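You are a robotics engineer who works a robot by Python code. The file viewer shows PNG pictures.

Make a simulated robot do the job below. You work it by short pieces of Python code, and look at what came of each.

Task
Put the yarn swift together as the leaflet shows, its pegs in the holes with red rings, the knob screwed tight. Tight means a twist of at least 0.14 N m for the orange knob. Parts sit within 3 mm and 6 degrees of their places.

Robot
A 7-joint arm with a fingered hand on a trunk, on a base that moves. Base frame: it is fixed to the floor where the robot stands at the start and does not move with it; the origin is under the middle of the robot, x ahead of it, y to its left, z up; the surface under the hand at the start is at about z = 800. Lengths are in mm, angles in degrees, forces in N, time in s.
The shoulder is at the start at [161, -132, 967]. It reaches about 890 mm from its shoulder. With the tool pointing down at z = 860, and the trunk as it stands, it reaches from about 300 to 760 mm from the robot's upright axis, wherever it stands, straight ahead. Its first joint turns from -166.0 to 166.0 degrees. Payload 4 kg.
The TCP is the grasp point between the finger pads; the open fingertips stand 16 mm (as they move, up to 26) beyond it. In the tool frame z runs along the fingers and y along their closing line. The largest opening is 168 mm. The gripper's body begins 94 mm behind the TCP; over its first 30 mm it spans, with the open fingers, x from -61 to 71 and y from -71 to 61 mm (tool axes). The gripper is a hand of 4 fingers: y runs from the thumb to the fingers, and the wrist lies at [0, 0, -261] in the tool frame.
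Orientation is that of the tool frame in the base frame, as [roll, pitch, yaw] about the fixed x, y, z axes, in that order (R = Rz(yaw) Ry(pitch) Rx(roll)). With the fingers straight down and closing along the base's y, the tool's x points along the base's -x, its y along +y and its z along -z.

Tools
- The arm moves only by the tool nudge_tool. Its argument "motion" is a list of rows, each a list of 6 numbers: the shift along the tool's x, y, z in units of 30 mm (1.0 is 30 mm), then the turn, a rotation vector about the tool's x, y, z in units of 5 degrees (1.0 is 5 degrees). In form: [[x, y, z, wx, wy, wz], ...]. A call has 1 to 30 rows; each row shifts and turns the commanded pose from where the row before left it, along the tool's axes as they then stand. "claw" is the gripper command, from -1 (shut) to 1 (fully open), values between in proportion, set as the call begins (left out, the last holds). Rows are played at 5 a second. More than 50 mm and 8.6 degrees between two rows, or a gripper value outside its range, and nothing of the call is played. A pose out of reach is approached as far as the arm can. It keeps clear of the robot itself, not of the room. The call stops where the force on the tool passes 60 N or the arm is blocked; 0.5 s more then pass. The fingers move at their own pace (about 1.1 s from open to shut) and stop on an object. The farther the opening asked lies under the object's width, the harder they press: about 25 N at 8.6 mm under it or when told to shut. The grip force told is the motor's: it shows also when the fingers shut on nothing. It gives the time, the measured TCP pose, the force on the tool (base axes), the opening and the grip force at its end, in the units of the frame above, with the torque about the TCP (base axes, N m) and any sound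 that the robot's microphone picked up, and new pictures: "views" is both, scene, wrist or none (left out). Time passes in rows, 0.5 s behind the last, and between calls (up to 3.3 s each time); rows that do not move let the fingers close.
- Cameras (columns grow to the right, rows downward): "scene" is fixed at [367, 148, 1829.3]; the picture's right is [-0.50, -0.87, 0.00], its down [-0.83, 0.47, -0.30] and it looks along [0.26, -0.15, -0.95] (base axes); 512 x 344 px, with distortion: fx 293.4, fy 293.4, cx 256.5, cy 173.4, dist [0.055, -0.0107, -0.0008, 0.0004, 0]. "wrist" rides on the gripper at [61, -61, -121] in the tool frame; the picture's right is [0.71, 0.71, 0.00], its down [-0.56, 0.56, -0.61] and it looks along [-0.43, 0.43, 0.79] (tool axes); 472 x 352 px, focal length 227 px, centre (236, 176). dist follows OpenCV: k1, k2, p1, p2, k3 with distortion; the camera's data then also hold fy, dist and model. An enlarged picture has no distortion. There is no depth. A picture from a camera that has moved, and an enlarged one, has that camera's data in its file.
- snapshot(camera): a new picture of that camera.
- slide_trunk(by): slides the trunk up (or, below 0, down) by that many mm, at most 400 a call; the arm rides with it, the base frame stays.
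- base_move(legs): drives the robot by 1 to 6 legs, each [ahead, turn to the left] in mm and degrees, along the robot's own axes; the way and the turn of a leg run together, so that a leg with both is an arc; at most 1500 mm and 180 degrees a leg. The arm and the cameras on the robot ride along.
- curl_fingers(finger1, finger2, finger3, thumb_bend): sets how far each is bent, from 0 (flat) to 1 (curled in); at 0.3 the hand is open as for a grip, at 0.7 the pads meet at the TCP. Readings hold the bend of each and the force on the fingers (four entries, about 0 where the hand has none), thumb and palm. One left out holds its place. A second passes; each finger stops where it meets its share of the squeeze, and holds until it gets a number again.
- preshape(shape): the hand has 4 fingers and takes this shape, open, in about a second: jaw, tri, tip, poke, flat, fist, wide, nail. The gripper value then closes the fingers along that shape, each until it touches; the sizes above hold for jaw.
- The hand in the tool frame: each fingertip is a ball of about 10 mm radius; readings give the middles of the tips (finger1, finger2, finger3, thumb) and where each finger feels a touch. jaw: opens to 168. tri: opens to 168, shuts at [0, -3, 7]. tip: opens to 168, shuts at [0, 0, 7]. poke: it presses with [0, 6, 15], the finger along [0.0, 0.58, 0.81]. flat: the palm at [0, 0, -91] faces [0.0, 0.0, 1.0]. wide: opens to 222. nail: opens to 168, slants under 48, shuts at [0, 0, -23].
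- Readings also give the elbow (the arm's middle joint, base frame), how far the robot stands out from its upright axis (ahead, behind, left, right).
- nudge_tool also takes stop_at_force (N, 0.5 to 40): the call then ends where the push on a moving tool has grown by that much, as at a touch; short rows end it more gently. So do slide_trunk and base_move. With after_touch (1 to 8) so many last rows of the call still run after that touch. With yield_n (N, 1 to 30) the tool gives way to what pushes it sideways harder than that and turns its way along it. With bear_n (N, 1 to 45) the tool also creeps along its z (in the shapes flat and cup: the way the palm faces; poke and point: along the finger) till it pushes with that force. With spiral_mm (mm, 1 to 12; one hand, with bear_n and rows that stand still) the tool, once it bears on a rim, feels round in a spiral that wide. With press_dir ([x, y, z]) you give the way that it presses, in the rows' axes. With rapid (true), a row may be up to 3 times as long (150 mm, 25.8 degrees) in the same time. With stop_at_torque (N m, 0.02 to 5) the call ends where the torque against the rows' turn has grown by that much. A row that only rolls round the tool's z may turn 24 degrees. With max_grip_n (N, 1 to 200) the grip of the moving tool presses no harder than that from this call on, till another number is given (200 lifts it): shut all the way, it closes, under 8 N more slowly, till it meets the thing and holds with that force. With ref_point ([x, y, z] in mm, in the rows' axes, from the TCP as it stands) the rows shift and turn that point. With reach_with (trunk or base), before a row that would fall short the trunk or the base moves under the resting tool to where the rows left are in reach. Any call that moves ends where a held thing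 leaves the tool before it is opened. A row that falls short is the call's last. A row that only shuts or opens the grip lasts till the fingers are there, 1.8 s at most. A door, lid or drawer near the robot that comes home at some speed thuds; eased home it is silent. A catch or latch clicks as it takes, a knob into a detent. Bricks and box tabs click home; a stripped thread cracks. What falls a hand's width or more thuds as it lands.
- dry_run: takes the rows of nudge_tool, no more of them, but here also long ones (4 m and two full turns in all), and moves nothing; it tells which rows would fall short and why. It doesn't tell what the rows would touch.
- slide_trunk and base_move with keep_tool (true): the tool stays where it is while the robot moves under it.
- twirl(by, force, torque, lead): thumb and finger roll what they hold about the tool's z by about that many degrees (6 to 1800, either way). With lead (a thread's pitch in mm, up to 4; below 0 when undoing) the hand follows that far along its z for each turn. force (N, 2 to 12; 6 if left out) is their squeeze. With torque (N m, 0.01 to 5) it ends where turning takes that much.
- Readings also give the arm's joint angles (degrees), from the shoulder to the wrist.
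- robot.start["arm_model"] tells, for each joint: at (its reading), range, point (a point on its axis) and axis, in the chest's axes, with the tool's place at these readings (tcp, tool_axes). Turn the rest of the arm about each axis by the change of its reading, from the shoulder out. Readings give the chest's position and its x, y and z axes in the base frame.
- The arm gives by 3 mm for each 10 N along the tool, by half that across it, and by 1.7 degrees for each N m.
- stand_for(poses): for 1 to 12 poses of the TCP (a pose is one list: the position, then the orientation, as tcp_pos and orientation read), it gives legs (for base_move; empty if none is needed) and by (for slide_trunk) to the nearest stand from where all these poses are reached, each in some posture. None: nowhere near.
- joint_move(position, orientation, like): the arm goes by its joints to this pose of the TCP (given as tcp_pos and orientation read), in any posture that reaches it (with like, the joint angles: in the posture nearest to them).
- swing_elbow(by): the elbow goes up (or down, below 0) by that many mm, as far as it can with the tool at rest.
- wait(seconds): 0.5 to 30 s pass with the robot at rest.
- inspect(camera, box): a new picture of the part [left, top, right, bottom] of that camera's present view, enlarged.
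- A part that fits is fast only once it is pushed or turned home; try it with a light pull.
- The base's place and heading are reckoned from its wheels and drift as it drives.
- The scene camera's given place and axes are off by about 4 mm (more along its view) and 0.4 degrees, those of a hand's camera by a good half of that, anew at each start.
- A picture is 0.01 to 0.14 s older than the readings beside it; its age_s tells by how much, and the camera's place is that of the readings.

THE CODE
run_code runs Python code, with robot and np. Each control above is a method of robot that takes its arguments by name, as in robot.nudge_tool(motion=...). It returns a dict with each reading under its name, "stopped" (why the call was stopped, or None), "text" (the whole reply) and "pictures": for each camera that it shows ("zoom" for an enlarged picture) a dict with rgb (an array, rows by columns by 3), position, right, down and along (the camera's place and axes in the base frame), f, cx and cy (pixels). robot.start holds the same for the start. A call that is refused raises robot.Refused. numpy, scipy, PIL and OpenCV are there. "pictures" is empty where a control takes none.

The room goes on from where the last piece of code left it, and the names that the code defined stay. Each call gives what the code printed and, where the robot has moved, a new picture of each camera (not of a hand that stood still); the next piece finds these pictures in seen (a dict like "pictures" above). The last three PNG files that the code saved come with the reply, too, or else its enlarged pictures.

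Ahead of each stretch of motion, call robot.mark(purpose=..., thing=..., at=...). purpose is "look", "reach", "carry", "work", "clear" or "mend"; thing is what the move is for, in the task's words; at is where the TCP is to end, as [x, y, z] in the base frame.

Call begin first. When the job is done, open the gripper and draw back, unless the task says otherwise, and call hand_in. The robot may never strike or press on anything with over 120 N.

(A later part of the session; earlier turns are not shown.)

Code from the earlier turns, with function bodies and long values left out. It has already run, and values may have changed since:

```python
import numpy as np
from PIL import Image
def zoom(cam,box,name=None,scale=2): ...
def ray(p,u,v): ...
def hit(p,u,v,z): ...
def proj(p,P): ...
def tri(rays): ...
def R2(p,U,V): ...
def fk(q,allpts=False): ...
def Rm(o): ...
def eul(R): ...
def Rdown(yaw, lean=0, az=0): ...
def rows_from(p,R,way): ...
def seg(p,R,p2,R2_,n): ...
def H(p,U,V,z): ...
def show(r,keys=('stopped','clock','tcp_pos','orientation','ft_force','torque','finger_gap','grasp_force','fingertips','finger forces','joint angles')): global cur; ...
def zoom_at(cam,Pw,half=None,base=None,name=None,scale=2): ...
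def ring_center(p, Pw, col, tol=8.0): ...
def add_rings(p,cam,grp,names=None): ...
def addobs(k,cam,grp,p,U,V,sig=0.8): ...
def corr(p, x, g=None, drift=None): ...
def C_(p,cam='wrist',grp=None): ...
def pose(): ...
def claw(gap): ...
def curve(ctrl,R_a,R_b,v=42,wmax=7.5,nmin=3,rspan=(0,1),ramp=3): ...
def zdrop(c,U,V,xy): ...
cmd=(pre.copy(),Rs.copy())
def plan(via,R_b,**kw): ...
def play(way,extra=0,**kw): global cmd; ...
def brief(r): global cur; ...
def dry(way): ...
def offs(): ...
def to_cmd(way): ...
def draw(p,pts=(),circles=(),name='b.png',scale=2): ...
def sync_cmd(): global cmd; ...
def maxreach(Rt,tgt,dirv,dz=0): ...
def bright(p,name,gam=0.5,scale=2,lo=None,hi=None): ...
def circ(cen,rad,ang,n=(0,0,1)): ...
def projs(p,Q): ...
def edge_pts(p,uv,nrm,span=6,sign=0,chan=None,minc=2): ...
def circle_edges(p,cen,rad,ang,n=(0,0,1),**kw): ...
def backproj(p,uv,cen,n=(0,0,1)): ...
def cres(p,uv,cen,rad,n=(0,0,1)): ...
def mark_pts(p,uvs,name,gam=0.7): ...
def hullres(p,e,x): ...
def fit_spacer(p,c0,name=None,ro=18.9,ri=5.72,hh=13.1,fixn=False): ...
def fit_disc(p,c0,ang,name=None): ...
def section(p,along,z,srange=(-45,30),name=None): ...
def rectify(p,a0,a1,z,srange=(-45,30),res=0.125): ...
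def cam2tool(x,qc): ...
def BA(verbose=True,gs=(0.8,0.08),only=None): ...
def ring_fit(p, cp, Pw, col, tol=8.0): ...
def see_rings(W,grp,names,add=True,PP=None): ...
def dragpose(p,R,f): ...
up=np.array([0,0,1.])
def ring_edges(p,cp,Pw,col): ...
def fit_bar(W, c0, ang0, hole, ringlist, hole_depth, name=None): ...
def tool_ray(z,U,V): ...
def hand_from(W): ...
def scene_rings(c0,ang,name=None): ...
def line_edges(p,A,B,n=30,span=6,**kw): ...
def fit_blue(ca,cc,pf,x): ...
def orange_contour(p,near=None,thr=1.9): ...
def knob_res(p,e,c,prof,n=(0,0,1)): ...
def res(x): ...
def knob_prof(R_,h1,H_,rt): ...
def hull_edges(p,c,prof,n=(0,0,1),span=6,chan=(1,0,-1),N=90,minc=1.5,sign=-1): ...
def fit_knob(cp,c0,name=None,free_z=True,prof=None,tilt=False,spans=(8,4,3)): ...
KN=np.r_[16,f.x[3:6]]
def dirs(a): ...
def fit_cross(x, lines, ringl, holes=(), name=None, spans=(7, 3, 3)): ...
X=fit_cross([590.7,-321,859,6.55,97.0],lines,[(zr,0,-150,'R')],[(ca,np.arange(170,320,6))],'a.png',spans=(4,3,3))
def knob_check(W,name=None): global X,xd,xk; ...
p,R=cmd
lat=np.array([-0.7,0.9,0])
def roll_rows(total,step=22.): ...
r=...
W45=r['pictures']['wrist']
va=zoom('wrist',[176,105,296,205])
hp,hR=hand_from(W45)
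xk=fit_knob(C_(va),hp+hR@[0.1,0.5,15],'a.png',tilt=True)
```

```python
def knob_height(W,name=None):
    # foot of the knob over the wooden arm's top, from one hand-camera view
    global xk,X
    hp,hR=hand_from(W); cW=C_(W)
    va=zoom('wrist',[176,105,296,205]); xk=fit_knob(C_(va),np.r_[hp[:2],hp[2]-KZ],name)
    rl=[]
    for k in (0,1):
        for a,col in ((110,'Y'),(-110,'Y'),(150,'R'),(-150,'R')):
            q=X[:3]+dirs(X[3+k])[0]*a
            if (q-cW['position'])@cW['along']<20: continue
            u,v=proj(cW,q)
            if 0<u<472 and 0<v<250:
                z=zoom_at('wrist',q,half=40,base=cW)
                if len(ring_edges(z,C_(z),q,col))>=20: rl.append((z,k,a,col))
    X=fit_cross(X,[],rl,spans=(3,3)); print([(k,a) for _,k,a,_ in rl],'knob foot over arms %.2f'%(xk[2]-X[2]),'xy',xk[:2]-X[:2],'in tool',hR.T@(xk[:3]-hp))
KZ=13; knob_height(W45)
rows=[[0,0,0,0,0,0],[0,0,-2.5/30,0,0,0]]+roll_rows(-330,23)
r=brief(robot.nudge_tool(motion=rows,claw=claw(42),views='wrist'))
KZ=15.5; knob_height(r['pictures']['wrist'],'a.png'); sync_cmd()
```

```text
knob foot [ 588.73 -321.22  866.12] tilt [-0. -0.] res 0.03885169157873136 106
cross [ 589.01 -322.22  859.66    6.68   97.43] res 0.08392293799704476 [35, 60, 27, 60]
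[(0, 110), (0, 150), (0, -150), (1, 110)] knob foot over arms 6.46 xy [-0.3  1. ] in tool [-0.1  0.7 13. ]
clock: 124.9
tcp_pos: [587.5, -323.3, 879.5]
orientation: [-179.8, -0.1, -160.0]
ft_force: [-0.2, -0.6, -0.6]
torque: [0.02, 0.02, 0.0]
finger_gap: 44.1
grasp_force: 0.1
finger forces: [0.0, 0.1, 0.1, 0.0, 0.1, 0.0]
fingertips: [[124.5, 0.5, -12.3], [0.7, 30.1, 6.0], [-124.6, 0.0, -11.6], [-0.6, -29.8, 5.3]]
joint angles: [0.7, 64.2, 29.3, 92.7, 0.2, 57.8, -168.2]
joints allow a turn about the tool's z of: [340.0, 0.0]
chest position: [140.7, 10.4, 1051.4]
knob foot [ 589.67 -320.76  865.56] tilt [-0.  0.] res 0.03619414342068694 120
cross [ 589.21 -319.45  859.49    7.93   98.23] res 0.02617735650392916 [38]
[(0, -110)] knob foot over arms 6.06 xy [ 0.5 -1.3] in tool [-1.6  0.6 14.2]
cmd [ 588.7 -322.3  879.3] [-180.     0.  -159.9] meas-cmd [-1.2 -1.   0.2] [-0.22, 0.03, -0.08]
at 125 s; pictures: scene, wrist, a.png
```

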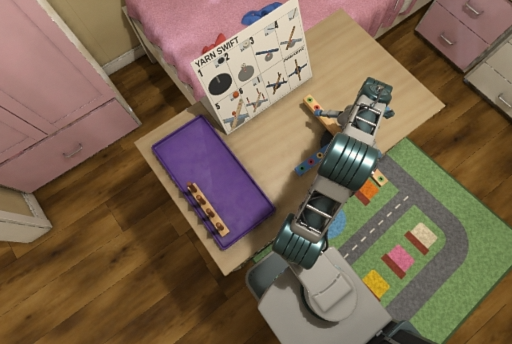

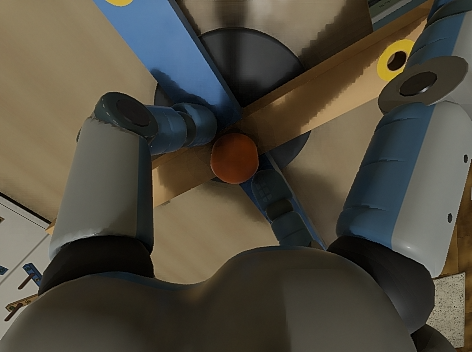

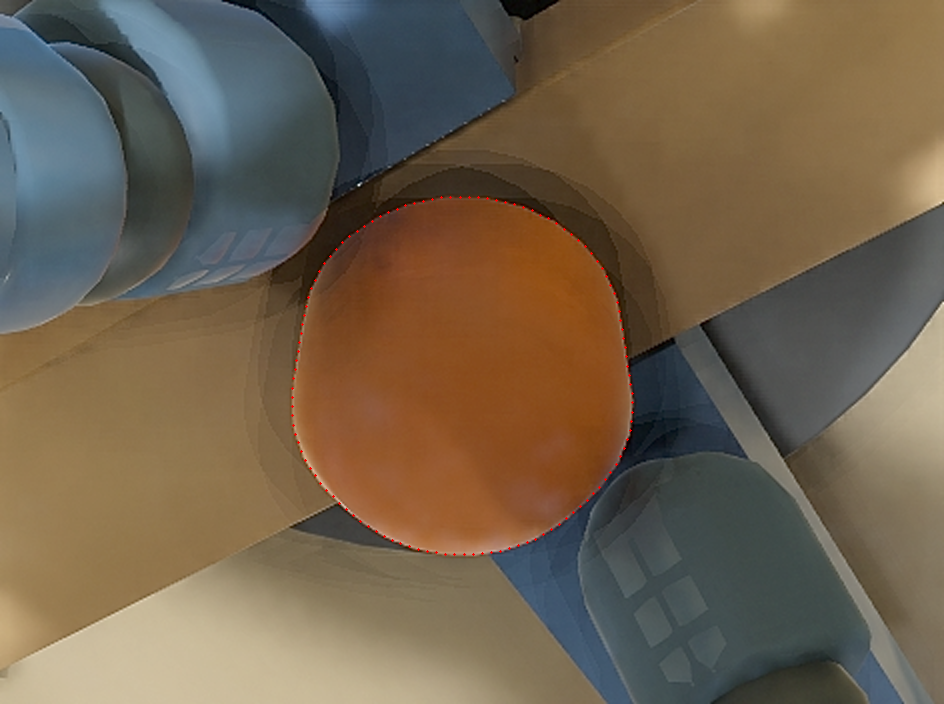

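```python
def stroke(shift=(0,0,0),total=330,grip=7,bear=2,tq=0.12,step=22):
    rows=[[shift[0]/30,shift[1]/30,shift[2]/30,0,0,0]]+[[0]*6]*3+roll_rows(total,step)
    return brief(robot.nudge_tool(motion=rows,claw=-1,max_grip_n=grip,bear_n=bear,stop_at_torque=tq,views='wrist'))
X[3:]=6.6,97.3; X[:3]=589.5,-322,859.3
r=stroke((-1.3,0.4,-0.7))
KZ=14; knob_height(r['pictures']['wrist'],'a.png'); sync_cmd()
```

```text
clock: 129.4
tcp_pos: [589.8, -321.7, 877.5]
orientation: [-179.8, 0.0, -130.2]
ft_force: [-0.9, -1.4, 2.3]
torque: [-0.03, -0.02, 0.05]
finger_gap: 28.4
grasp_force: 6.9
finger forces: [0.0, 6.7, 0.0, 0.0, 7.0, 0.0]
fingertips: [[109.3, -0.3, -0.8], [0.0, 22.8, 6.0], [-98.4, -0.4, 4.8], [-0.5, -22.7, 7.2]]
touch: [-, [0.5, 16.1, 6.5], -, [0.3, -15.7, 5.8]]
joint angles: [-6.0, 71.8, 33.2, 86.9, 0.0, 59.8, 161.4]
joints allow a turn about the tool's z of: [10.0, -340.0]
chest position: [140.5, 10.5, 1051.4]
knob foot [ 590.7  -321.58  865.56] tilt [-0. -0.] res 0.03638746627442302 106
cross [ 591.01 -322.55  860.28    6.56   97.32] res 0.12269702500912771 [39, 60, 36, 60]
[(0, 110), (0, 150), (0, -150), (1, 110)] knob foot over arms 5.28 xy [-0.3  1. ] in tool [-0.1  0.1 13.4]
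cmd [ 589.4 -320.9  877. ] [-180.    -0.  -129.9] meas-cmd [ 0.4 -0.8  0.5] [-0.13, -0.15, -0.29]
at 129 s; pictures: scene, wrist, a.png
```

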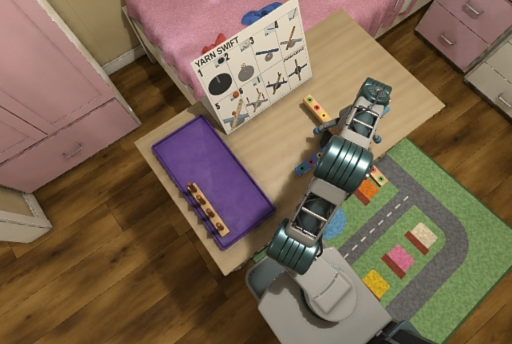

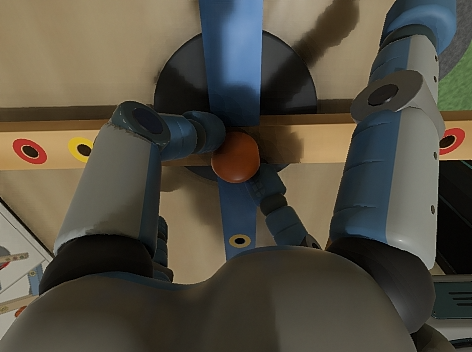

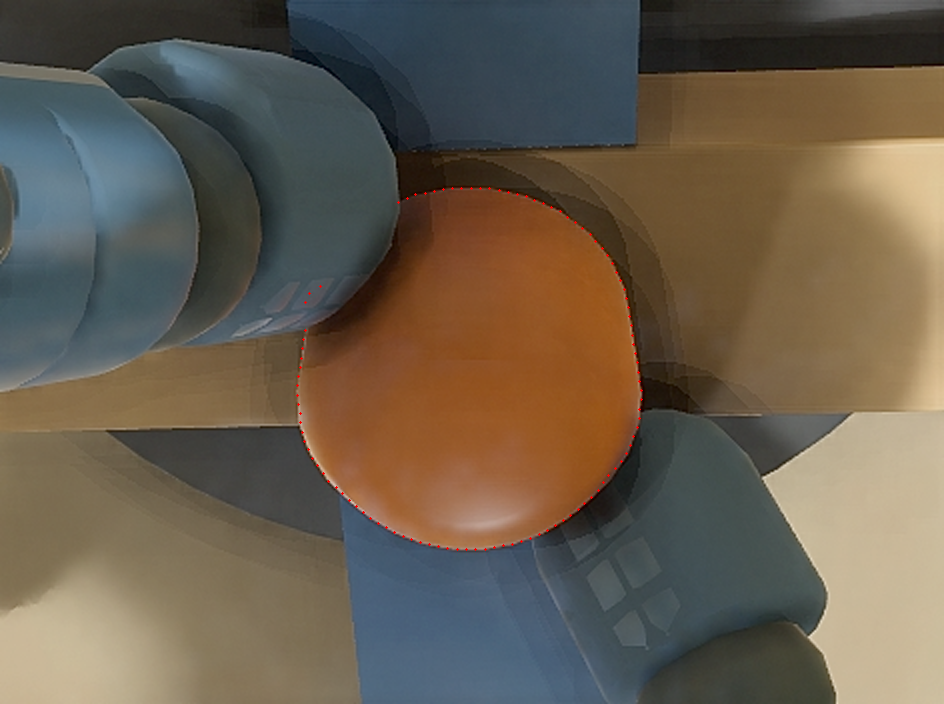

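```python
def rewind(rise=1.5,total=-330):
    rows=[[0,0,0,0,0,0],[0,0,-rise/30,0,0,0]]+roll_rows(total,23)
    return brief(robot.nudge_tool(motion=rows,claw=claw(42),views='wrist'))
def knob_in_tool(W,kz):
    hp,hR=hand_from(W); va=zoom('wrist',[176,105,296,205]); x=fit_knob(C_(va),np.r_[hp[:2],hp[2]-kz]); q=hR.T@(x[:3]-hp); print('knob in tool',q); return q
r=rewind(1.5); q=knob_in_tool(r['pictures']['wrist'],14.5)
r=stroke((float(np.clip(q[0]*0.8,-1.5,1.5)),float(np.clip((q[1]-0.4)*0.8,-1.5,1.5)),float(np.clip(q[2]-14.8,-1.5,0.5))),bear=1)
KZ=14.5; knob_height(r['pictures']['wrist'],'a.png'); sync_cmd()
```

```text
clock: 134.1
tcp_pos: [590.0, -320.5, 879.1]
orientation: [-180.0, 0.1, -159.6]
ft_force: [-0.1, -0.4, -0.2]
torque: [0.01, 0.0, -0.02]
finger_gap: 41.5
grasp_force: 0.0
finger forces: [0.0, 0.1, 0.0, 0.1, 0.0, 0.0]
fingertips: [[124.0, -0.1, -13.8], [-0.1, 30.3, 6.9], [-123.6, 0.6, -11.7], [0.6, -30.1, 6.9]]
joint angles: [12.3, 49.9, 24.2, 101.3, 0.0, 54.6, -165.4]
joints allow a turn about the tool's z of: [340.0, -10.0]
chest position: [139.2, 9.3, 1051.3]
knob foot [ 590.72 -320.78  864.46] tilt [-0.  0.] res 0.03652183620337368 120
knob in tool [ 0.7 -0.2 14.5]
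clock: 139.9
tcp_pos: [590.1, -322.1, 876.1]
orientation: [-179.9, 0.1, -130.2]
ft_force: [-0.6, -0.1, 0.7]
torque: [0.02, 0.03, 0.01]
finger_gap: 28.8
grasp_force: 6.9
finger forces: [0.0, 7.2, 0.0, 0.1, 6.4, 0.0]
fingertips: [[96.5, 0.0, 4.6], [-0.2, 22.8, 6.3], [-98.5, 0.2, 5.7], [-0.2, -22.9, 5.4]]
touch: [-, [0.4, 16.2, 6.7], -, [-0.5, -15.9, 6.3]]
joint angles: [-2.0, 67.3, 31.4, 90.4, -0.2, 58.3, 162.1]
joints allow a turn about the tool's z of: [10.0, -340.0]
chest position: [139.0, 9.3, 1051.3]
knob foot [ 589.5  -321.39  862.43] tilt [-0. -0.] res 0.0396752970133738 107
cross [ 590.47 -323.05  858.98    6.49   97.73] res 0.02005422395955936 [31, 60]
[(0, -150), (1, 110)] knob foot over arms 3.45 xy [-1.   1.7] in tool [ 0.4  0.4 13.4]
cmd [ 589.7 -321.9  876. ] [-180.     0.  -129.9] meas-cmd [ 0.4 -0.2  0.1] [0.01, -0.14, -0.29]
at 140 s; pictures: scene, wrist, a.png
```

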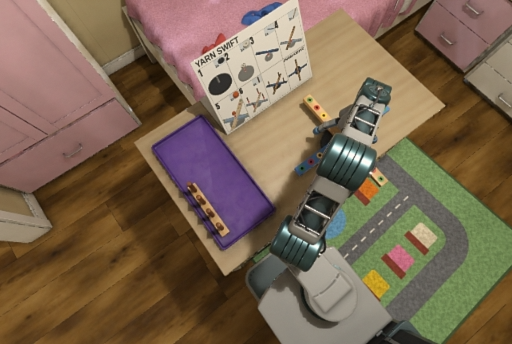

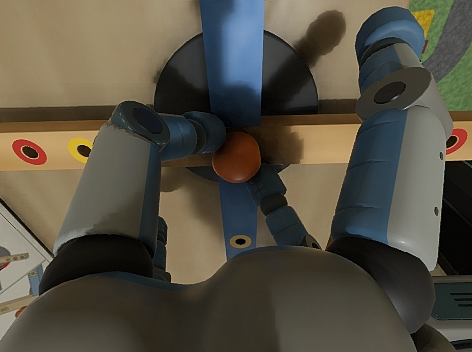

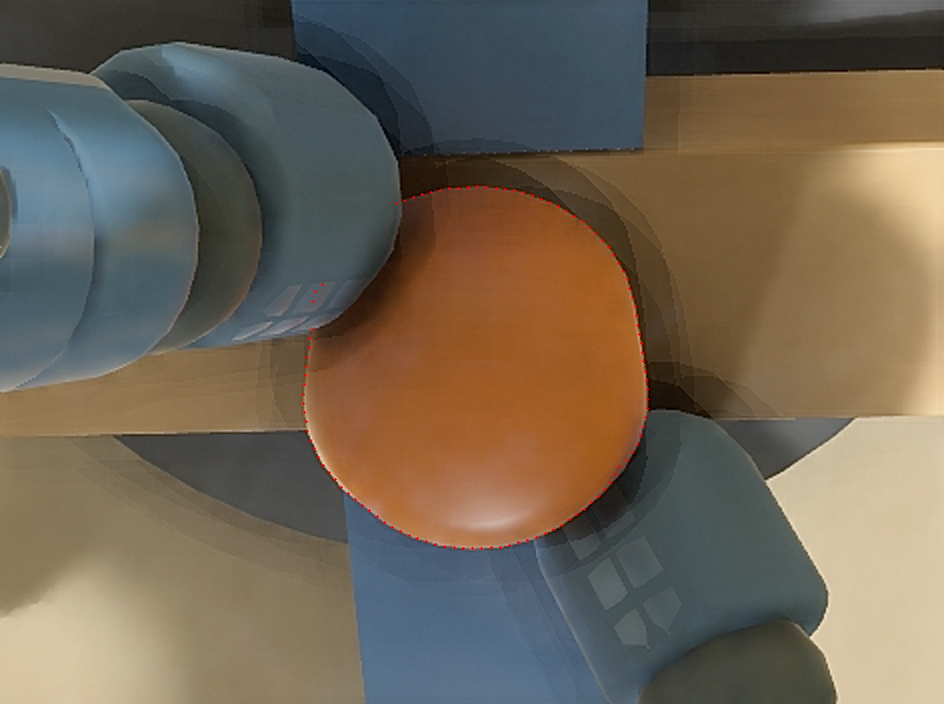

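```python
r=rewind(2.2); q=knob_in_tool(r['pictures']['wrist'],15.5)
r=stroke((float(np.clip(q[0]*0.8,-1.5,1.5)),float(np.clip((q[1]-0.4)*0.8,-1.5,1.5)),float(np.clip(q[2]-15.8,-1.5,0.5))),bear=1,step=20)
X[:]=590,-322,859.5,6.55,97.3
KZ=15; knob_height(r['pictures']['wrist'],'a.png'); sync_cmd()
```

```text
clock: 144.6
tcp_pos: [589.8, -321.9, 876.6]
orientation: [179.9, 0.2, -159.6]
ft_force: [0.6, -0.3, -0.1]
torque: [0.01, -0.01, -0.03]
finger_gap: 42.5
grasp_force: 0.0
finger forces: [0.0, 0.1, 0.1, 0.0, 0.0, 0.0]
fingertips: [[124.0, 0.0, -11.6], [0.0, 29.9, 7.6], [-124.1, -0.6, -12.0], [1.0, -29.8, 5.9]]
joint angles: [20.8, 39.1, 21.1, 106.4, -0.3, 52.6, -163.2]
joints allow a turn about the tool's z of: [340.0, -10.0]
chest position: [139.1, 9.1, 1051.7]
knob foot [ 589.73 -321.61  863.87] tilt [-0.  0.] res 0.03926390428050475 120
knob in tool [-0.6  0.4 14.4]
clock: 149.5
tcp_pos: [588.7, -321.3, 875.5]
orientation: [-180.0, -0.1, -130.1]
ft_force: [-0.6, 2.4, 0.8]
torque: [0.01, 0.07, 0.02]
finger_gap: 29.8
grasp_force: 6.8
finger forces: [0.1, 7.5, 0.0, 0.0, 6.0, 0.0]
fingertips: [[97.8, -0.6, 4.9], [-0.1, 23.4, 5.8], [-98.0, 0.1, 5.5], [0.2, -23.1, 6.1]]
touch: [-, [-0.1, 16.2, 5.7], -, [1.1, -16.5, 6.1]]
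joint angles: [0.8, 64.0, 30.0, 92.7, 0.2, 57.4, 162.3]
joints allow a turn about the tool's z of: [10.0, -340.0]
chest position: [139.0, 9.5, 1051.7]
knob foot [ 590.32 -320.05  861.61] tilt [ 0. -0.] res 0.0431874563309016 106
cross [ 589.89 -320.97  858.86    6.37   96.98] res 0.105020576711774 [35, 60, 30, 60]
[(0, 110), (0, 150), (0, -150), (1, 110)] knob foot over arms 2.75 xy [0.4 0.9] in tool [-0.4 -0.1 14.6]
cmd [ 589.7 -321.9  877.1] [ 180.     0.  -129.9] meas-cmd [-1.   0.6 -1.6] [-0.08, 0.06, -0.21]
at 149 s; pictures: scene, wrist, a.png
```

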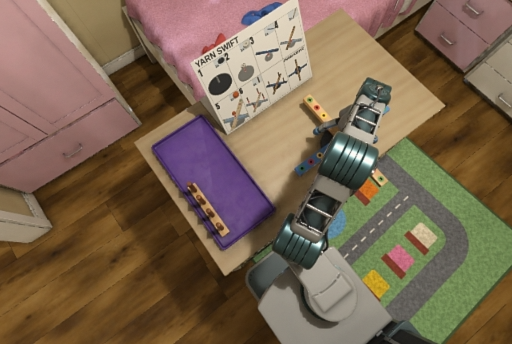

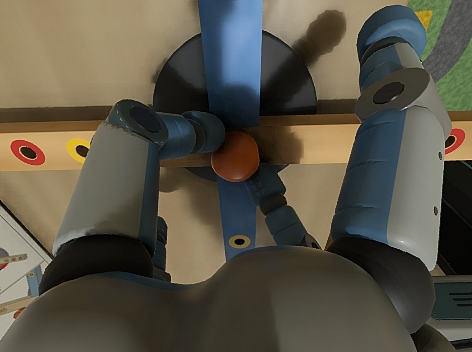

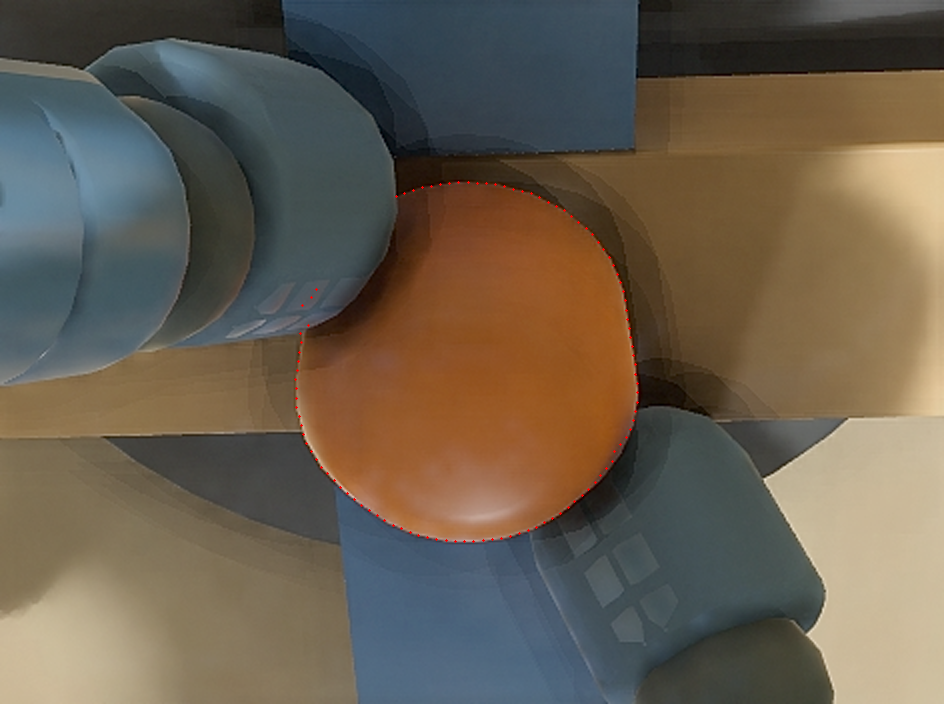

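```python
r=rewind(1.6); q=knob_in_tool(r['pictures']['wrist'],16)
r=stroke((float(np.clip(q[0]*0.6,-1.2,1.2)),float(np.clip((q[1]-0.3)*0.6,-1.2,1.2)),float(np.clip(q[2]-16.3,-1.2,0.5))),bear=1,step=16,tq=0.10)
KZ=15.5; knob_height(r['pictures']['wrist'],'a.png'); sync_cmd()
```

```text
clock: 154.2
tcp_pos: [590.1, -322.8, 877.3]
orientation: [180.0, -0.1, -159.8]
ft_force: [0.1, 0.2, -0.5]
torque: [-0.01, -0.01, 0.0]
finger_gap: 43.9
grasp_force: 0.0
finger forces: [0.0, 0.0, 0.0, 0.0, 0.0, 0.1]
fingertips: [[123.9, 0.2, -12.8], [0.2, 30.9, 5.9], [-124.1, 0.5, -13.6], [0.0, -31.4, 6.6]]
joint angles: [28.8, 27.8, 18.9, 109.7, 0.2, 51.5, -159.9]
joints allow a turn about the tool's z of: [340.0, -10.0]
chest position: [139.2, 9.0, 1051.8]
knob foot [ 590.23 -321.14  861.54] tilt [-0.  0.] res 0.03648170358922975 120
knob in tool [-0.   1.3 16. ]
clock: 161.4
tcp_pos: [590.7, -321.6, 875.2]
orientation: [179.9, 0.1, -130.0]
ft_force: [1.7, 0.4, 2.6]
torque: [-0.04, -0.09, 0.16]
finger_gap: 28.9
grasp_force: 6.6
finger forces: [0.1, 5.7, 0.1, 0.1, 10.2, 0.0]
fingertips: [[97.0, 0.4, 3.7], [-0.5, 23.9, 6.3], [-97.7, 0.4, 5.2], [-0.1, -22.1, 7.7]]
touch: [-, [0.3, 16.1, 5.9], -, [0.4, -18.2, 10.6]]
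joint angles: [3.6, 60.7, 28.6, 95.1, -0.1, 56.3, 162.8]
joints allow a turn about the tool's z of: [10.0, -350.0]
chest position: [139.2, 9.1, 1051.8]
knob foot [ 590.24 -321.85  862.12] tilt [ 0. -0.] res 0.04796297114880055 106
cross [ 587.91 -324.11  860.48    6.57   94.17] res 0.0330903650174843 [28, 60]
[(0, 150), (1, 110)] knob foot over arms 1.64 xy [2.3 2.3] in tool [ 0.4  0.7 14.1]
cmd [ 589.9 -321.6  875. ] [-180.    -0.  -129.8] meas-cmd [ 0.8 -0.   0.2] [0.14, 0.01, -0.19]
at 161 s; pictures: scene, wrist, a.png
```

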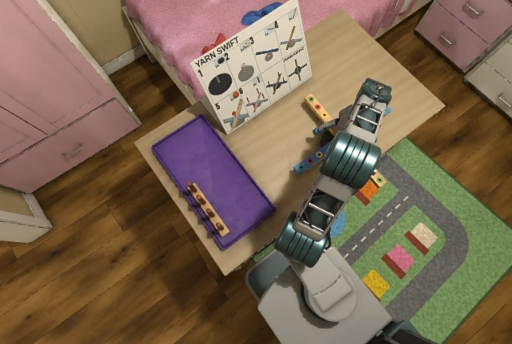

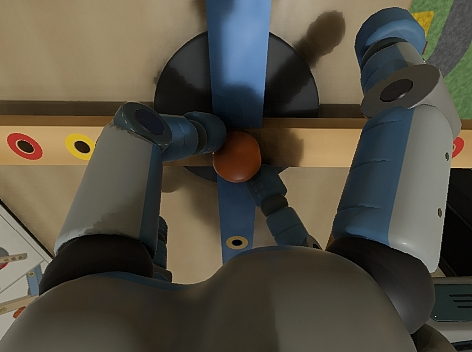

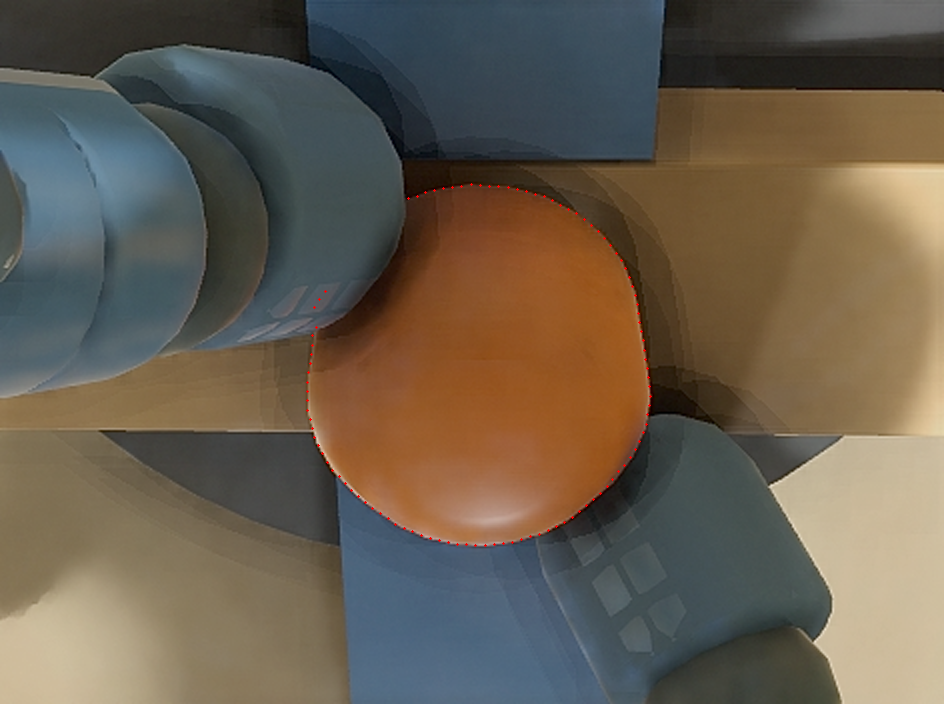

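```python
rows=[[0,0,-1.0/30,0,0,0],[0,0,-1.4/30,0,0,0]]+roll_rows(-90,23)
r=brief(robot.nudge_tool(motion=rows,claw=claw(42),views='wrist'))
W=r['pictures']['wrist']; q=knob_in_tool(W,16)
X[:]=590,-322,859.5,4.6,95.2
KZ=16; knob_height(W,'a.png'); hp,hR=hand_from(W); print('arms top in tool z',hp[2]-X[2]); sync_cmd()
```

```text
clock: 163.4
tcp_pos: [589.9, -322.7, 877.4]
orientation: [179.8, 0.1, -39.7]
ft_force: [0.9, 0.2, 0.6]
torque: [0.03, 0.05, 0.01]
finger_gap: 41.9
grasp_force: 0.1
finger forces: [0.0, 0.1, 0.0, 0.0, 0.0, 0.0]
fingertips: [[125.0, 0.1, -11.8], [0.1, 30.0, 5.7], [-124.4, -0.5, -12.9], [0.2, -29.7, 6.7]]
joint angles: [10.2, 52.4, 25.3, 99.8, 0.5, 55.0, 73.7]
joints allow a turn about the tool's z of: [100.0, -260.0]
chest position: [139.2, 9.2, 1051.8]
knob foot [ 589.92 -321.94  861.17] tilt [ 0. -0.] res 0.041784994305228196 120
knob in tool [-0.4 -0.1 17.1]
knob foot [ 589.93 -321.93  861.19] tilt [ 0. -0.] res 0.04339205182542827 120
cross [ 590.71 -322.53  859.34    4.58   95.38] res 0.03850180806511716 [60, 24, 60]
[(0, -110), (1, 110), (1, 150)] knob foot over arms 1.85 xy [-0.8  0.6] in tool [-0.4 -0.1 17.1]
arms top in tool z 18.919181764638324
cmd [ 589.7 -321.2  877.2] [180.   -0.  -39.8] meas-cmd [ 0.2 -1.5  0.2] [-0.09, 0.21, 0.11]
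at 163 s; pictures: scene, wrist, a.png
```

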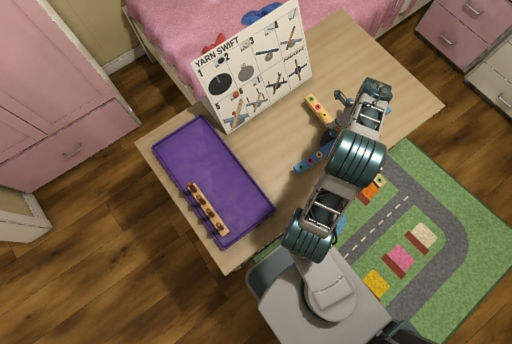

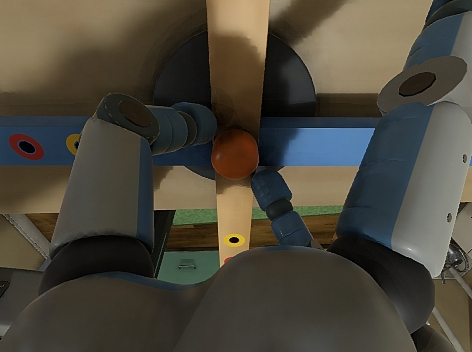

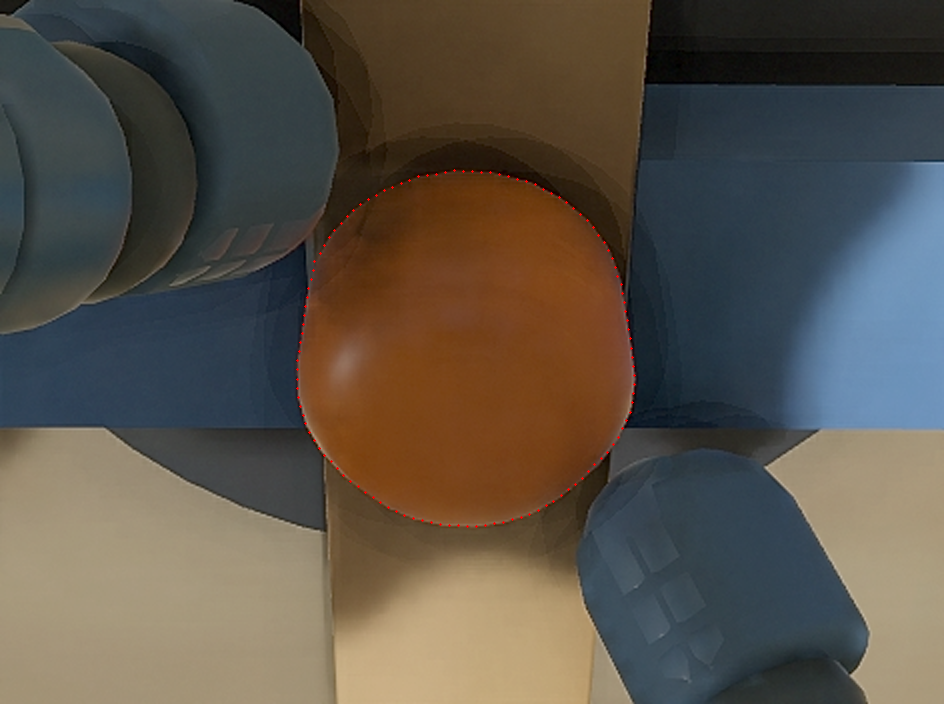

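```python
robot.mark(purpose='work',thing='orange knob (tighten it)',at=[590,-322,876])
r=brief(robot.nudge_tool(motion=[[-0.3/30,0,1.2/30,0,0,0]]+[[0]*6]*3,claw=-1,max_grip_n=11,views='none'))
r=brief(robot.nudge_tool(motion=[[0,0,0,0,0,0.8]]*22,stop_at_torque=0.19,views='wrist'))
KZ=16; knob_height(r['pictures']['wrist'],'a.png'); sync_cmd()
```

```text
clock: 164.7
tcp_pos: [590.7, -320.4, 876.0]
orientation: [179.9, 0.2, -39.8]
ft_force: [0.9, 0.1, -0.3]
mean force: [0.15, 0.29, 0.34]
torque: [0.01, 0.0, 0.0]
finger_gap: 28.3
grasp_force: 11.2
finger forces: [0.0, 9.6, 0.1, 0.2, 10.2, 0.0]
fingertips: [[115.6, 0.7, -5.5], [-0.4, 23.0, 5.5], [-115.5, 0.1, -6.4], [-0.3, -22.4, 5.9]]
touch: [-, [-0.1, 15.8, 5.8], -, [-0.3, -16.1, 5.7]]
joint angles: [10.2, 52.4, 25.5, 99.9, 0.5, 54.8, 73.9]
joints allow a turn about the tool's z of: [100.0, -260.0]
chest position: [139.3, 9.2, 1051.8]
clock: 173.3
tcp_pos: [591.6, -320.9, 876.5]
orientation: [-180.0, -0.2, -120.7]
ft_force: [1.4, 1.4, -5.5]
torque: [0.01, -0.04, 0.08]
finger_gap: 28.3
grasp_force: 11.0
finger forces: [0.0, 9.1, 0.0, 0.1, 9.9, 0.1]
fingertips: [[97.0, 0.9, 4.5], [-0.4, 23.0, 5.5], [-97.1, -0.1, 4.7], [-0.3, -22.4, 5.9]]
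touch: [-, [0.6, 15.9, 5.9], -, [1.4, -14.7, 6.1]]
joint angles: [5.1, 58.6, 27.5, 96.5, 0.1, 56.0, 154.1]
joints allow a turn about the tool's z of: [20.0, -340.0]
chest position: [139.5, 9.0, 1051.7]
stopped in row 21: the torque grew by the amount asked; the commanded pose is now the measured one
knob foot [ 589.88 -321.2   862.3 ] tilt [-0. -0.] res 0.04107049117424921 104
cross [ 589.3  -322.67  860.56    4.71   95.04] res 0.04083624210664816 [60, 38, 60]
[(0, 110), (0, 150), (1, 110)] knob foot over arms 1.73 xy [0.6 1.5] in tool [ 1.6  0.9 15.8]
cmd [ 590.8 -320.5  878.8] [-180.    -0.1 -120.9] meas-cmd [ 0.8 -0.4 -2.3] [-0.1, 0.1, 0.16]
at 173 s; pictures: scene, wrist, a.png
```

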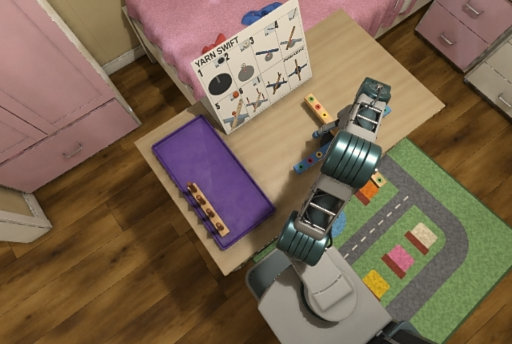

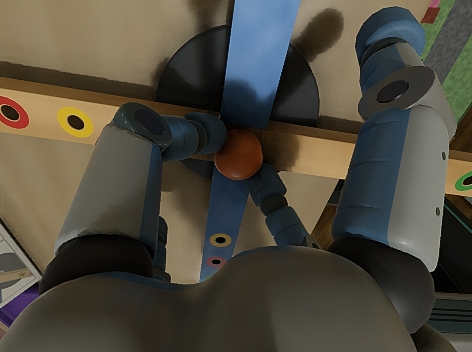

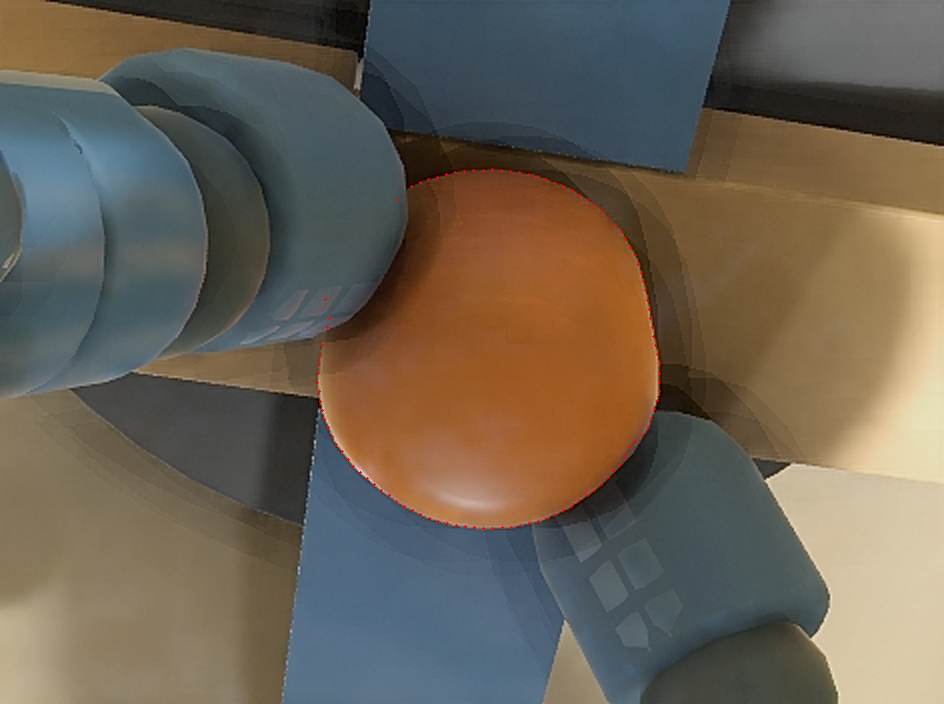

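```python
r=brief(robot.nudge_tool(motion=[[0.5/30,0,1.7/30,0,0,0.3],[0,0,0,0,0,0.3],[0,0,0,0,0,0.2]],views='none'))
```

```text
clock: 174.2
tcp_pos: [592.1, -320.5, 877.8]
orientation: [-179.8, -0.1, -124.5]
ft_force: [2.1, 1.1, -2.6]
torque: [0.01, -0.02, 0.14]
finger_gap: 28.5
grasp_force: 10.8
finger forces: [0.0, 9.2, 0.0, 0.0, 10.0, 0.0]
fingertips: [[97.0, 0.9, 4.5], [-0.4, 23.0, 5.5], [-97.1, -0.1, 4.7], [-0.3, -22.4, 5.9]]
touch: [-, [-1.2, 15.3, 5.4], -, [0.3, -14.3, 6.3]]
joint angles: [5.0, 59.0, 27.6, 96.4, 0.0, 55.9, 157.6]
joints allow a turn about the tool's z of: [10.0, -340.0]
chest position: [139.6, 9.2, 1051.8]
at 174 s; pictures: scene, wrist
```

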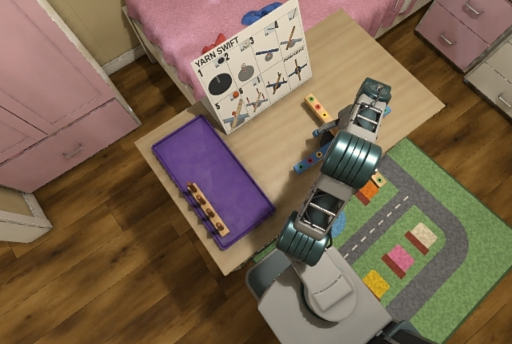

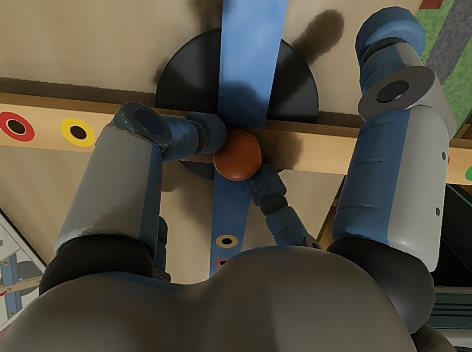

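```python
r=brief(robot.nudge_tool(motion=[[0,0,0.8/30,0,0,0.4],[0,0,0,0,0,0.4],[0,0,0,0,0,0.4]],views='wrist'))
va=zoom('wrist',[176,105,296,205],'a.png')
```

```text
clock: 175.0
tcp_pos: [592.5, -320.1, 877.4]
orientation: [-179.8, -0.2, -130.3]
ft_force: [3.5, 0.7, 0.7]
torque: [0.0, -0.03, 0.13]
finger_gap: 28.5
grasp_force: 11.2
finger forces: [0.0, 9.0, 0.0, 0.0, 11.7, 0.0]
fingertips: [[97.0, 0.9, 4.5], [-0.4, 23.0, 5.5], [-97.1, -0.1, 4.7], [-0.3, -22.4, 5.9]]
touch: [-, [0.7, 16.4, 6.8], -, [1.2, -15.2, 6.4]]
joint angles: [4.5, 59.3, 27.7, 96.3, 0.2, 55.7, 163.3]
joints allow a turn about the tool's z of: [10.0, -350.0]
chest position: [140.0, 10.4, 1053.0]
at 175 s; pictures: scene, wrist, a.png
```

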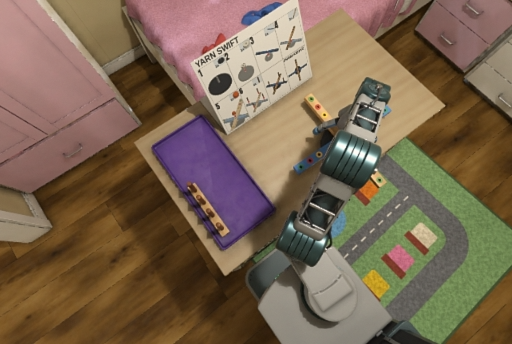

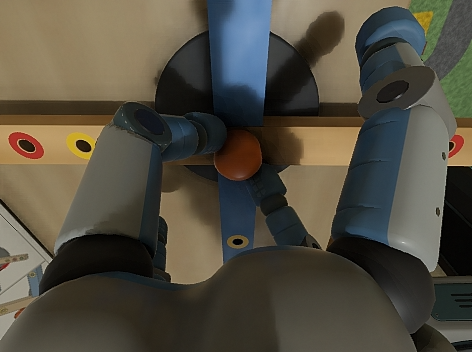

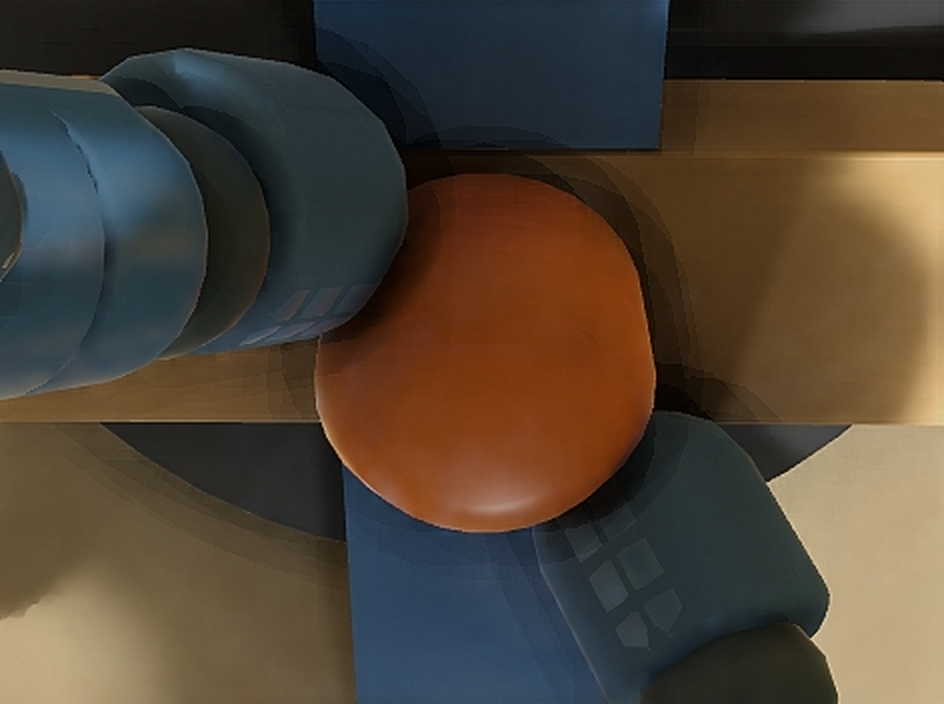

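```python
import os,glob
fs_=sorted(glob.glob('*_zoom.png'),key=lambda s:int(s.split('_')[0])); print(fs_[-32:])
im=Image.open(fs_[-1]); print(im.info)
sel=[]
for f_ in fs_[-60:]:
    im=Image.open(f_); a=np.array(im.convert('RGB')).astype(float)
    c=a[170:200,220:255].reshape(-1,3).mean(0)
    if a.shape[:2]==(352,472) and c[0]>1.7*c[1] and c[0]>3*c[2] and a[100,240,0]>1.7*a[100,240,1] and a[255,240,0]>1.5*a[255,240,1]: sel.append(f_)
print(sel)
```

```text
[]
Traceback (most recent call last):
  File "code100", line 4, in <module>
    im=Image.open(fs_[-1]); print(im.info)
                  ~~~^^^^
IndexError: list index out of range
at 175 s; pictures: none, as the robot has not moved
```

```python
print(os.getcwd(),sorted(os.listdir('.'))[-40:])
```

```text
/workdir/runs/start0 ['.link', '.mark', '.new', '.shown', 'a.png', 'b.png', 'c.png', 'leaf.png', 'now.json', 'pics', 'printed.txt', 'tray.png']
at 175 s; pictures: none, as the robot has not moved
```

```python
fs_=sorted(glob.glob('pics/*_zoom.png'),key=lambda s:int(os.path.basename(s).split('_')[0]))
print(len(fs_),fs_[-3:],Image.open(fs_[-1]).info)
sel=[]
for f_ in fs_[-60:]:
    a=np.array(Image.open(f_).convert('RGB')).astype(float)
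    if a.shape[:2]!=(352,472): continue
    ok=all(a[v,u,0]>1.6*a[v,u,1] and a[v,u,0]>2.5*a[v,u,2] for u,v in ((240,110),(240,185),(190,200),(290,200)))
    if ok: sel.append(f_)
print(sel)
```

```text
205 ['pics/490_zoom.png', 'pics/491_zoom.png', 'pics/501_zoom.png'] {}
['pics/366_zoom.png', 'pics/376_zoom.png', 'pics/386_zoom.png', 'pics/394_zoom.png', 'pics/401_zoom.png', 'pics/413_zoom.png', 'pics/426_zoom.png', 'pics/428_zoom.png', 'pics/441_zoom.png', 'pics/443_zoom.png', 'pics/456_zoom.png', 'pics/458_zoom.png', 'pics/471_zoom.png', 'pics/472_zoom.png', 'pics/486_zoom.png', 'pics/501_zoom.png']
at 175 s; pictures: none, as the robot has not moved
```

```python
import matplotlib
```

```text
Traceback (most recent call last):
  File "code103", line 2, in <module>
    import matplotlib
ModuleNotFoundError: No module named 'matplotlib'
at 175 s; pictures: none, as the robot has not moved
```

```python
Wc=r['pictures']['wrist']; hpc,hRc=hand_from(Wc)
def facet(fn,N=None):
    z=dict(va); z['rgb']=np.array(Image.open(fn).convert('RGB')) if isinstance(fn,str) else fn; cp=C_(z)
    x=fit_knob(cp,np.r_[hpc[:2],hpc[2]-15.5],spans=(12,6,3))
    az=np.degrees(np.arctan2(*(x[:2]-cp['position'][:2])[::-1])); out=[]
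    for zc,rad,ang in ((0,16,np.arange(125,205,0.7)),(KN[2],KN[3],np.arange(-40,40,0.7))):
        c=x[:3]+up*zc; e=circle_edges(cp,c,rad,az+ang,span=3,sign=-1,chan=(1,-0.7,-0.3),minc=1)
        Q=backproj(cp,e,c)-c; th=np.degrees(np.arctan2(Q[:,1],Q[:,0])); th=(th-az-ang.mean()+180)%360-180+ang.mean(); rr=np.hypot(Q[:,0],Q[:,1])
        rr=rr-np.polyval(np.polyfit(th-th.mean(),rr,3),th-th.mean())
        res_=[]
        for n in ([N] if N else (16,20,24,28,32,36)):
            a=(rr*np.exp(-1j*np.radians(th)*n)).mean()*2; res_.append((n,round(abs(a),3),round((-np.degrees(np.angle(a))/n)%(360/n),1)))
        out.append(res_)
    print(fn if isinstance(fn,str) else '',*out,sep='\n  ')
for f_ in ('pics/458_zoom.png','pics/471_zoom.png','pics/486_zoom.png','pics/501_zoom.png'): facet(f_)
```

```text
knob foot [ 590.63 -319.02  863.  ] tilt [-0. -0.] res 0.0460486285920787 106
pics/458_zoom.png
  [(16, np.float64(0.009), np.float64(19.4)), (20, np.float64(0.005), np.float64(4.3)), (24, np.float64(0.012), np.float64(4.1)), (28, np.float64(0.043), np.float64(2.4)), (32, np.float64(0.009), np.float64(10.8)), (36, np.float64(0.005), np.float64(2.8))]
  [(16, np.float64(0.005), np.float64(4.4)), (20, np.float64(0.006), np.float64(13.7)), (24, np.float64(0.01), np.float64(14.8)), (28, np.float64(0.032), np.float64(2.4)), (32, np.float64(0.009), np.float64(1.7)), (36, np.float64(0.01), np.float64(7.4))]
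knob foot [ 591.84 -318.86  860.03] tilt [-0. -0.] res 0.044854984505349194 120
pics/471_zoom.png
  [(16, np.float64(0.008), np.float64(17.6)), (20, np.float64(0.006), np.float64(16.8)), (24, np.float64(0.012), np.float64(5.1)), (28, np.float64(0.042), np.float64(3.3)), (32, np.float64(0.006), np.float64(3.6)), (36, np.float64(0.008), np.float64(4.6))]
  [(16, np.float64(0.005), np.float64(14.0)), (20, np.float64(0.007), np.float64(12.4)), (24, np.float64(0.01), np.float64(4.9)), (28, np.float64(0.029), np.float64(4.0)), (32, np.float64(0.012), np.float64(2.5)), (36, np.float64(0.008), np.float64(4.9))]
knob foot [ 589.74 -319.82  861.32] tilt [-0. -0.] res 0.04686795303085134 106
pics/486_zoom.png
  [(16, np.float64(0.006), np.float64(6.6)), (20, np.float64(0.003), np.float64(12.7)), (24, np.float64(0.005), np.float64(2.6)), (28, np.float64(0.04), np.float64(8.8)), (32, np.float64(0.009), np.float64(2.7)), (36, np.float64(0.006), np.float64(7.9))]
  [(16, np.float64(0.006), np.float64(0.4)), (20, np.float64(0.005), np.float64(6.3)), (24, np.float64(0.01), np.float64(7.8)), (28, np.float64(0.028), np.float64(8.9)), (32, np.float64(0.012), np.float64(8.5)), (36, np.float64(0.006), np.float64(2.3))]
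knob foot [ 590.08 -319.67  861.79] tilt [-0. -0.] res 0.04225995687583062 105
pics/501_zoom.png
  [(16, np.float64(0.009), np.float64(18.1)), (20, np.float64(0.006), np.float64(5.3)), (24, np.float64(0.004), np.float64(8.3)), (28, np.float64(0.04), np.float64(5.1)), (32, np.float64(0.007), np.float64(2.9)), (36, np.float64(0.012), np.float64(6.9))]
  [(16, np.float64(0.004), np.float64(6.8)), (20, np.float64(0.004), np.float64(11.1)), (24, np.float64(0.006), np.float64(8.4)), (28, np.float64(0.024), np.float64(5.4)), (32, np.float64(0.006), np.float64(5.0)), (36, np.float64(0.007), np.float64(8.7))]
at 175 s; pictures: none, as the robot has not moved
```

```python
r=brief(robot.nudge_tool(motion=[[-0.3/30,0.4/30,0,0,0,0]]+[[0]*6]*2+[[0,0,0,0,0,0.4]]*3,max_grip_n=18,views='wrist'))
va=zoom('wrist',[176,105,296,205],'a.png'); hpc,hRc=hand_from(r['pictures']['wrist']); facet(va['rgb'],28)
```

```text
clock: 176.5
tcp_pos: [591.2, -320.7, 876.1]
orientation: [-179.7, -0.1, -136.5]
ft_force: [2.9, 1.3, -0.3]
torque: [0.04, 0.01, 0.27]
finger_gap: 28.5
grasp_force: 18.2
finger forces: [0.1, 15.4, 0.0, 0.0, 18.4, 0.1]
fingertips: [[97.0, 0.9, 4.5], [-0.4, 23.0, 5.5], [-97.1, -0.1, 4.7], [-0.2, -20.7, 6.0]]
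touch: [-, [1.3, 16.3, 6.4], -, [0.4, -15.6, 5.7]]
joint angles: [4.2, 59.7, 27.9, 96.0, 0.1, 55.8, 169.5]
joints allow a turn about the tool's z of: [0.0, -360.0]
chest position: [140.2, 10.2, 1052.9]
knob foot [ 589.52 -319.69  861.3 ] tilt [-0. -0.] res 0.044173492981289364 105

  [(28, np.float64(0.037), np.float64(8.0))]
  [(28, np.float64(0.031), np.float64(8.1))]
at 176 s; pictures: scene, wrist, a.png
```

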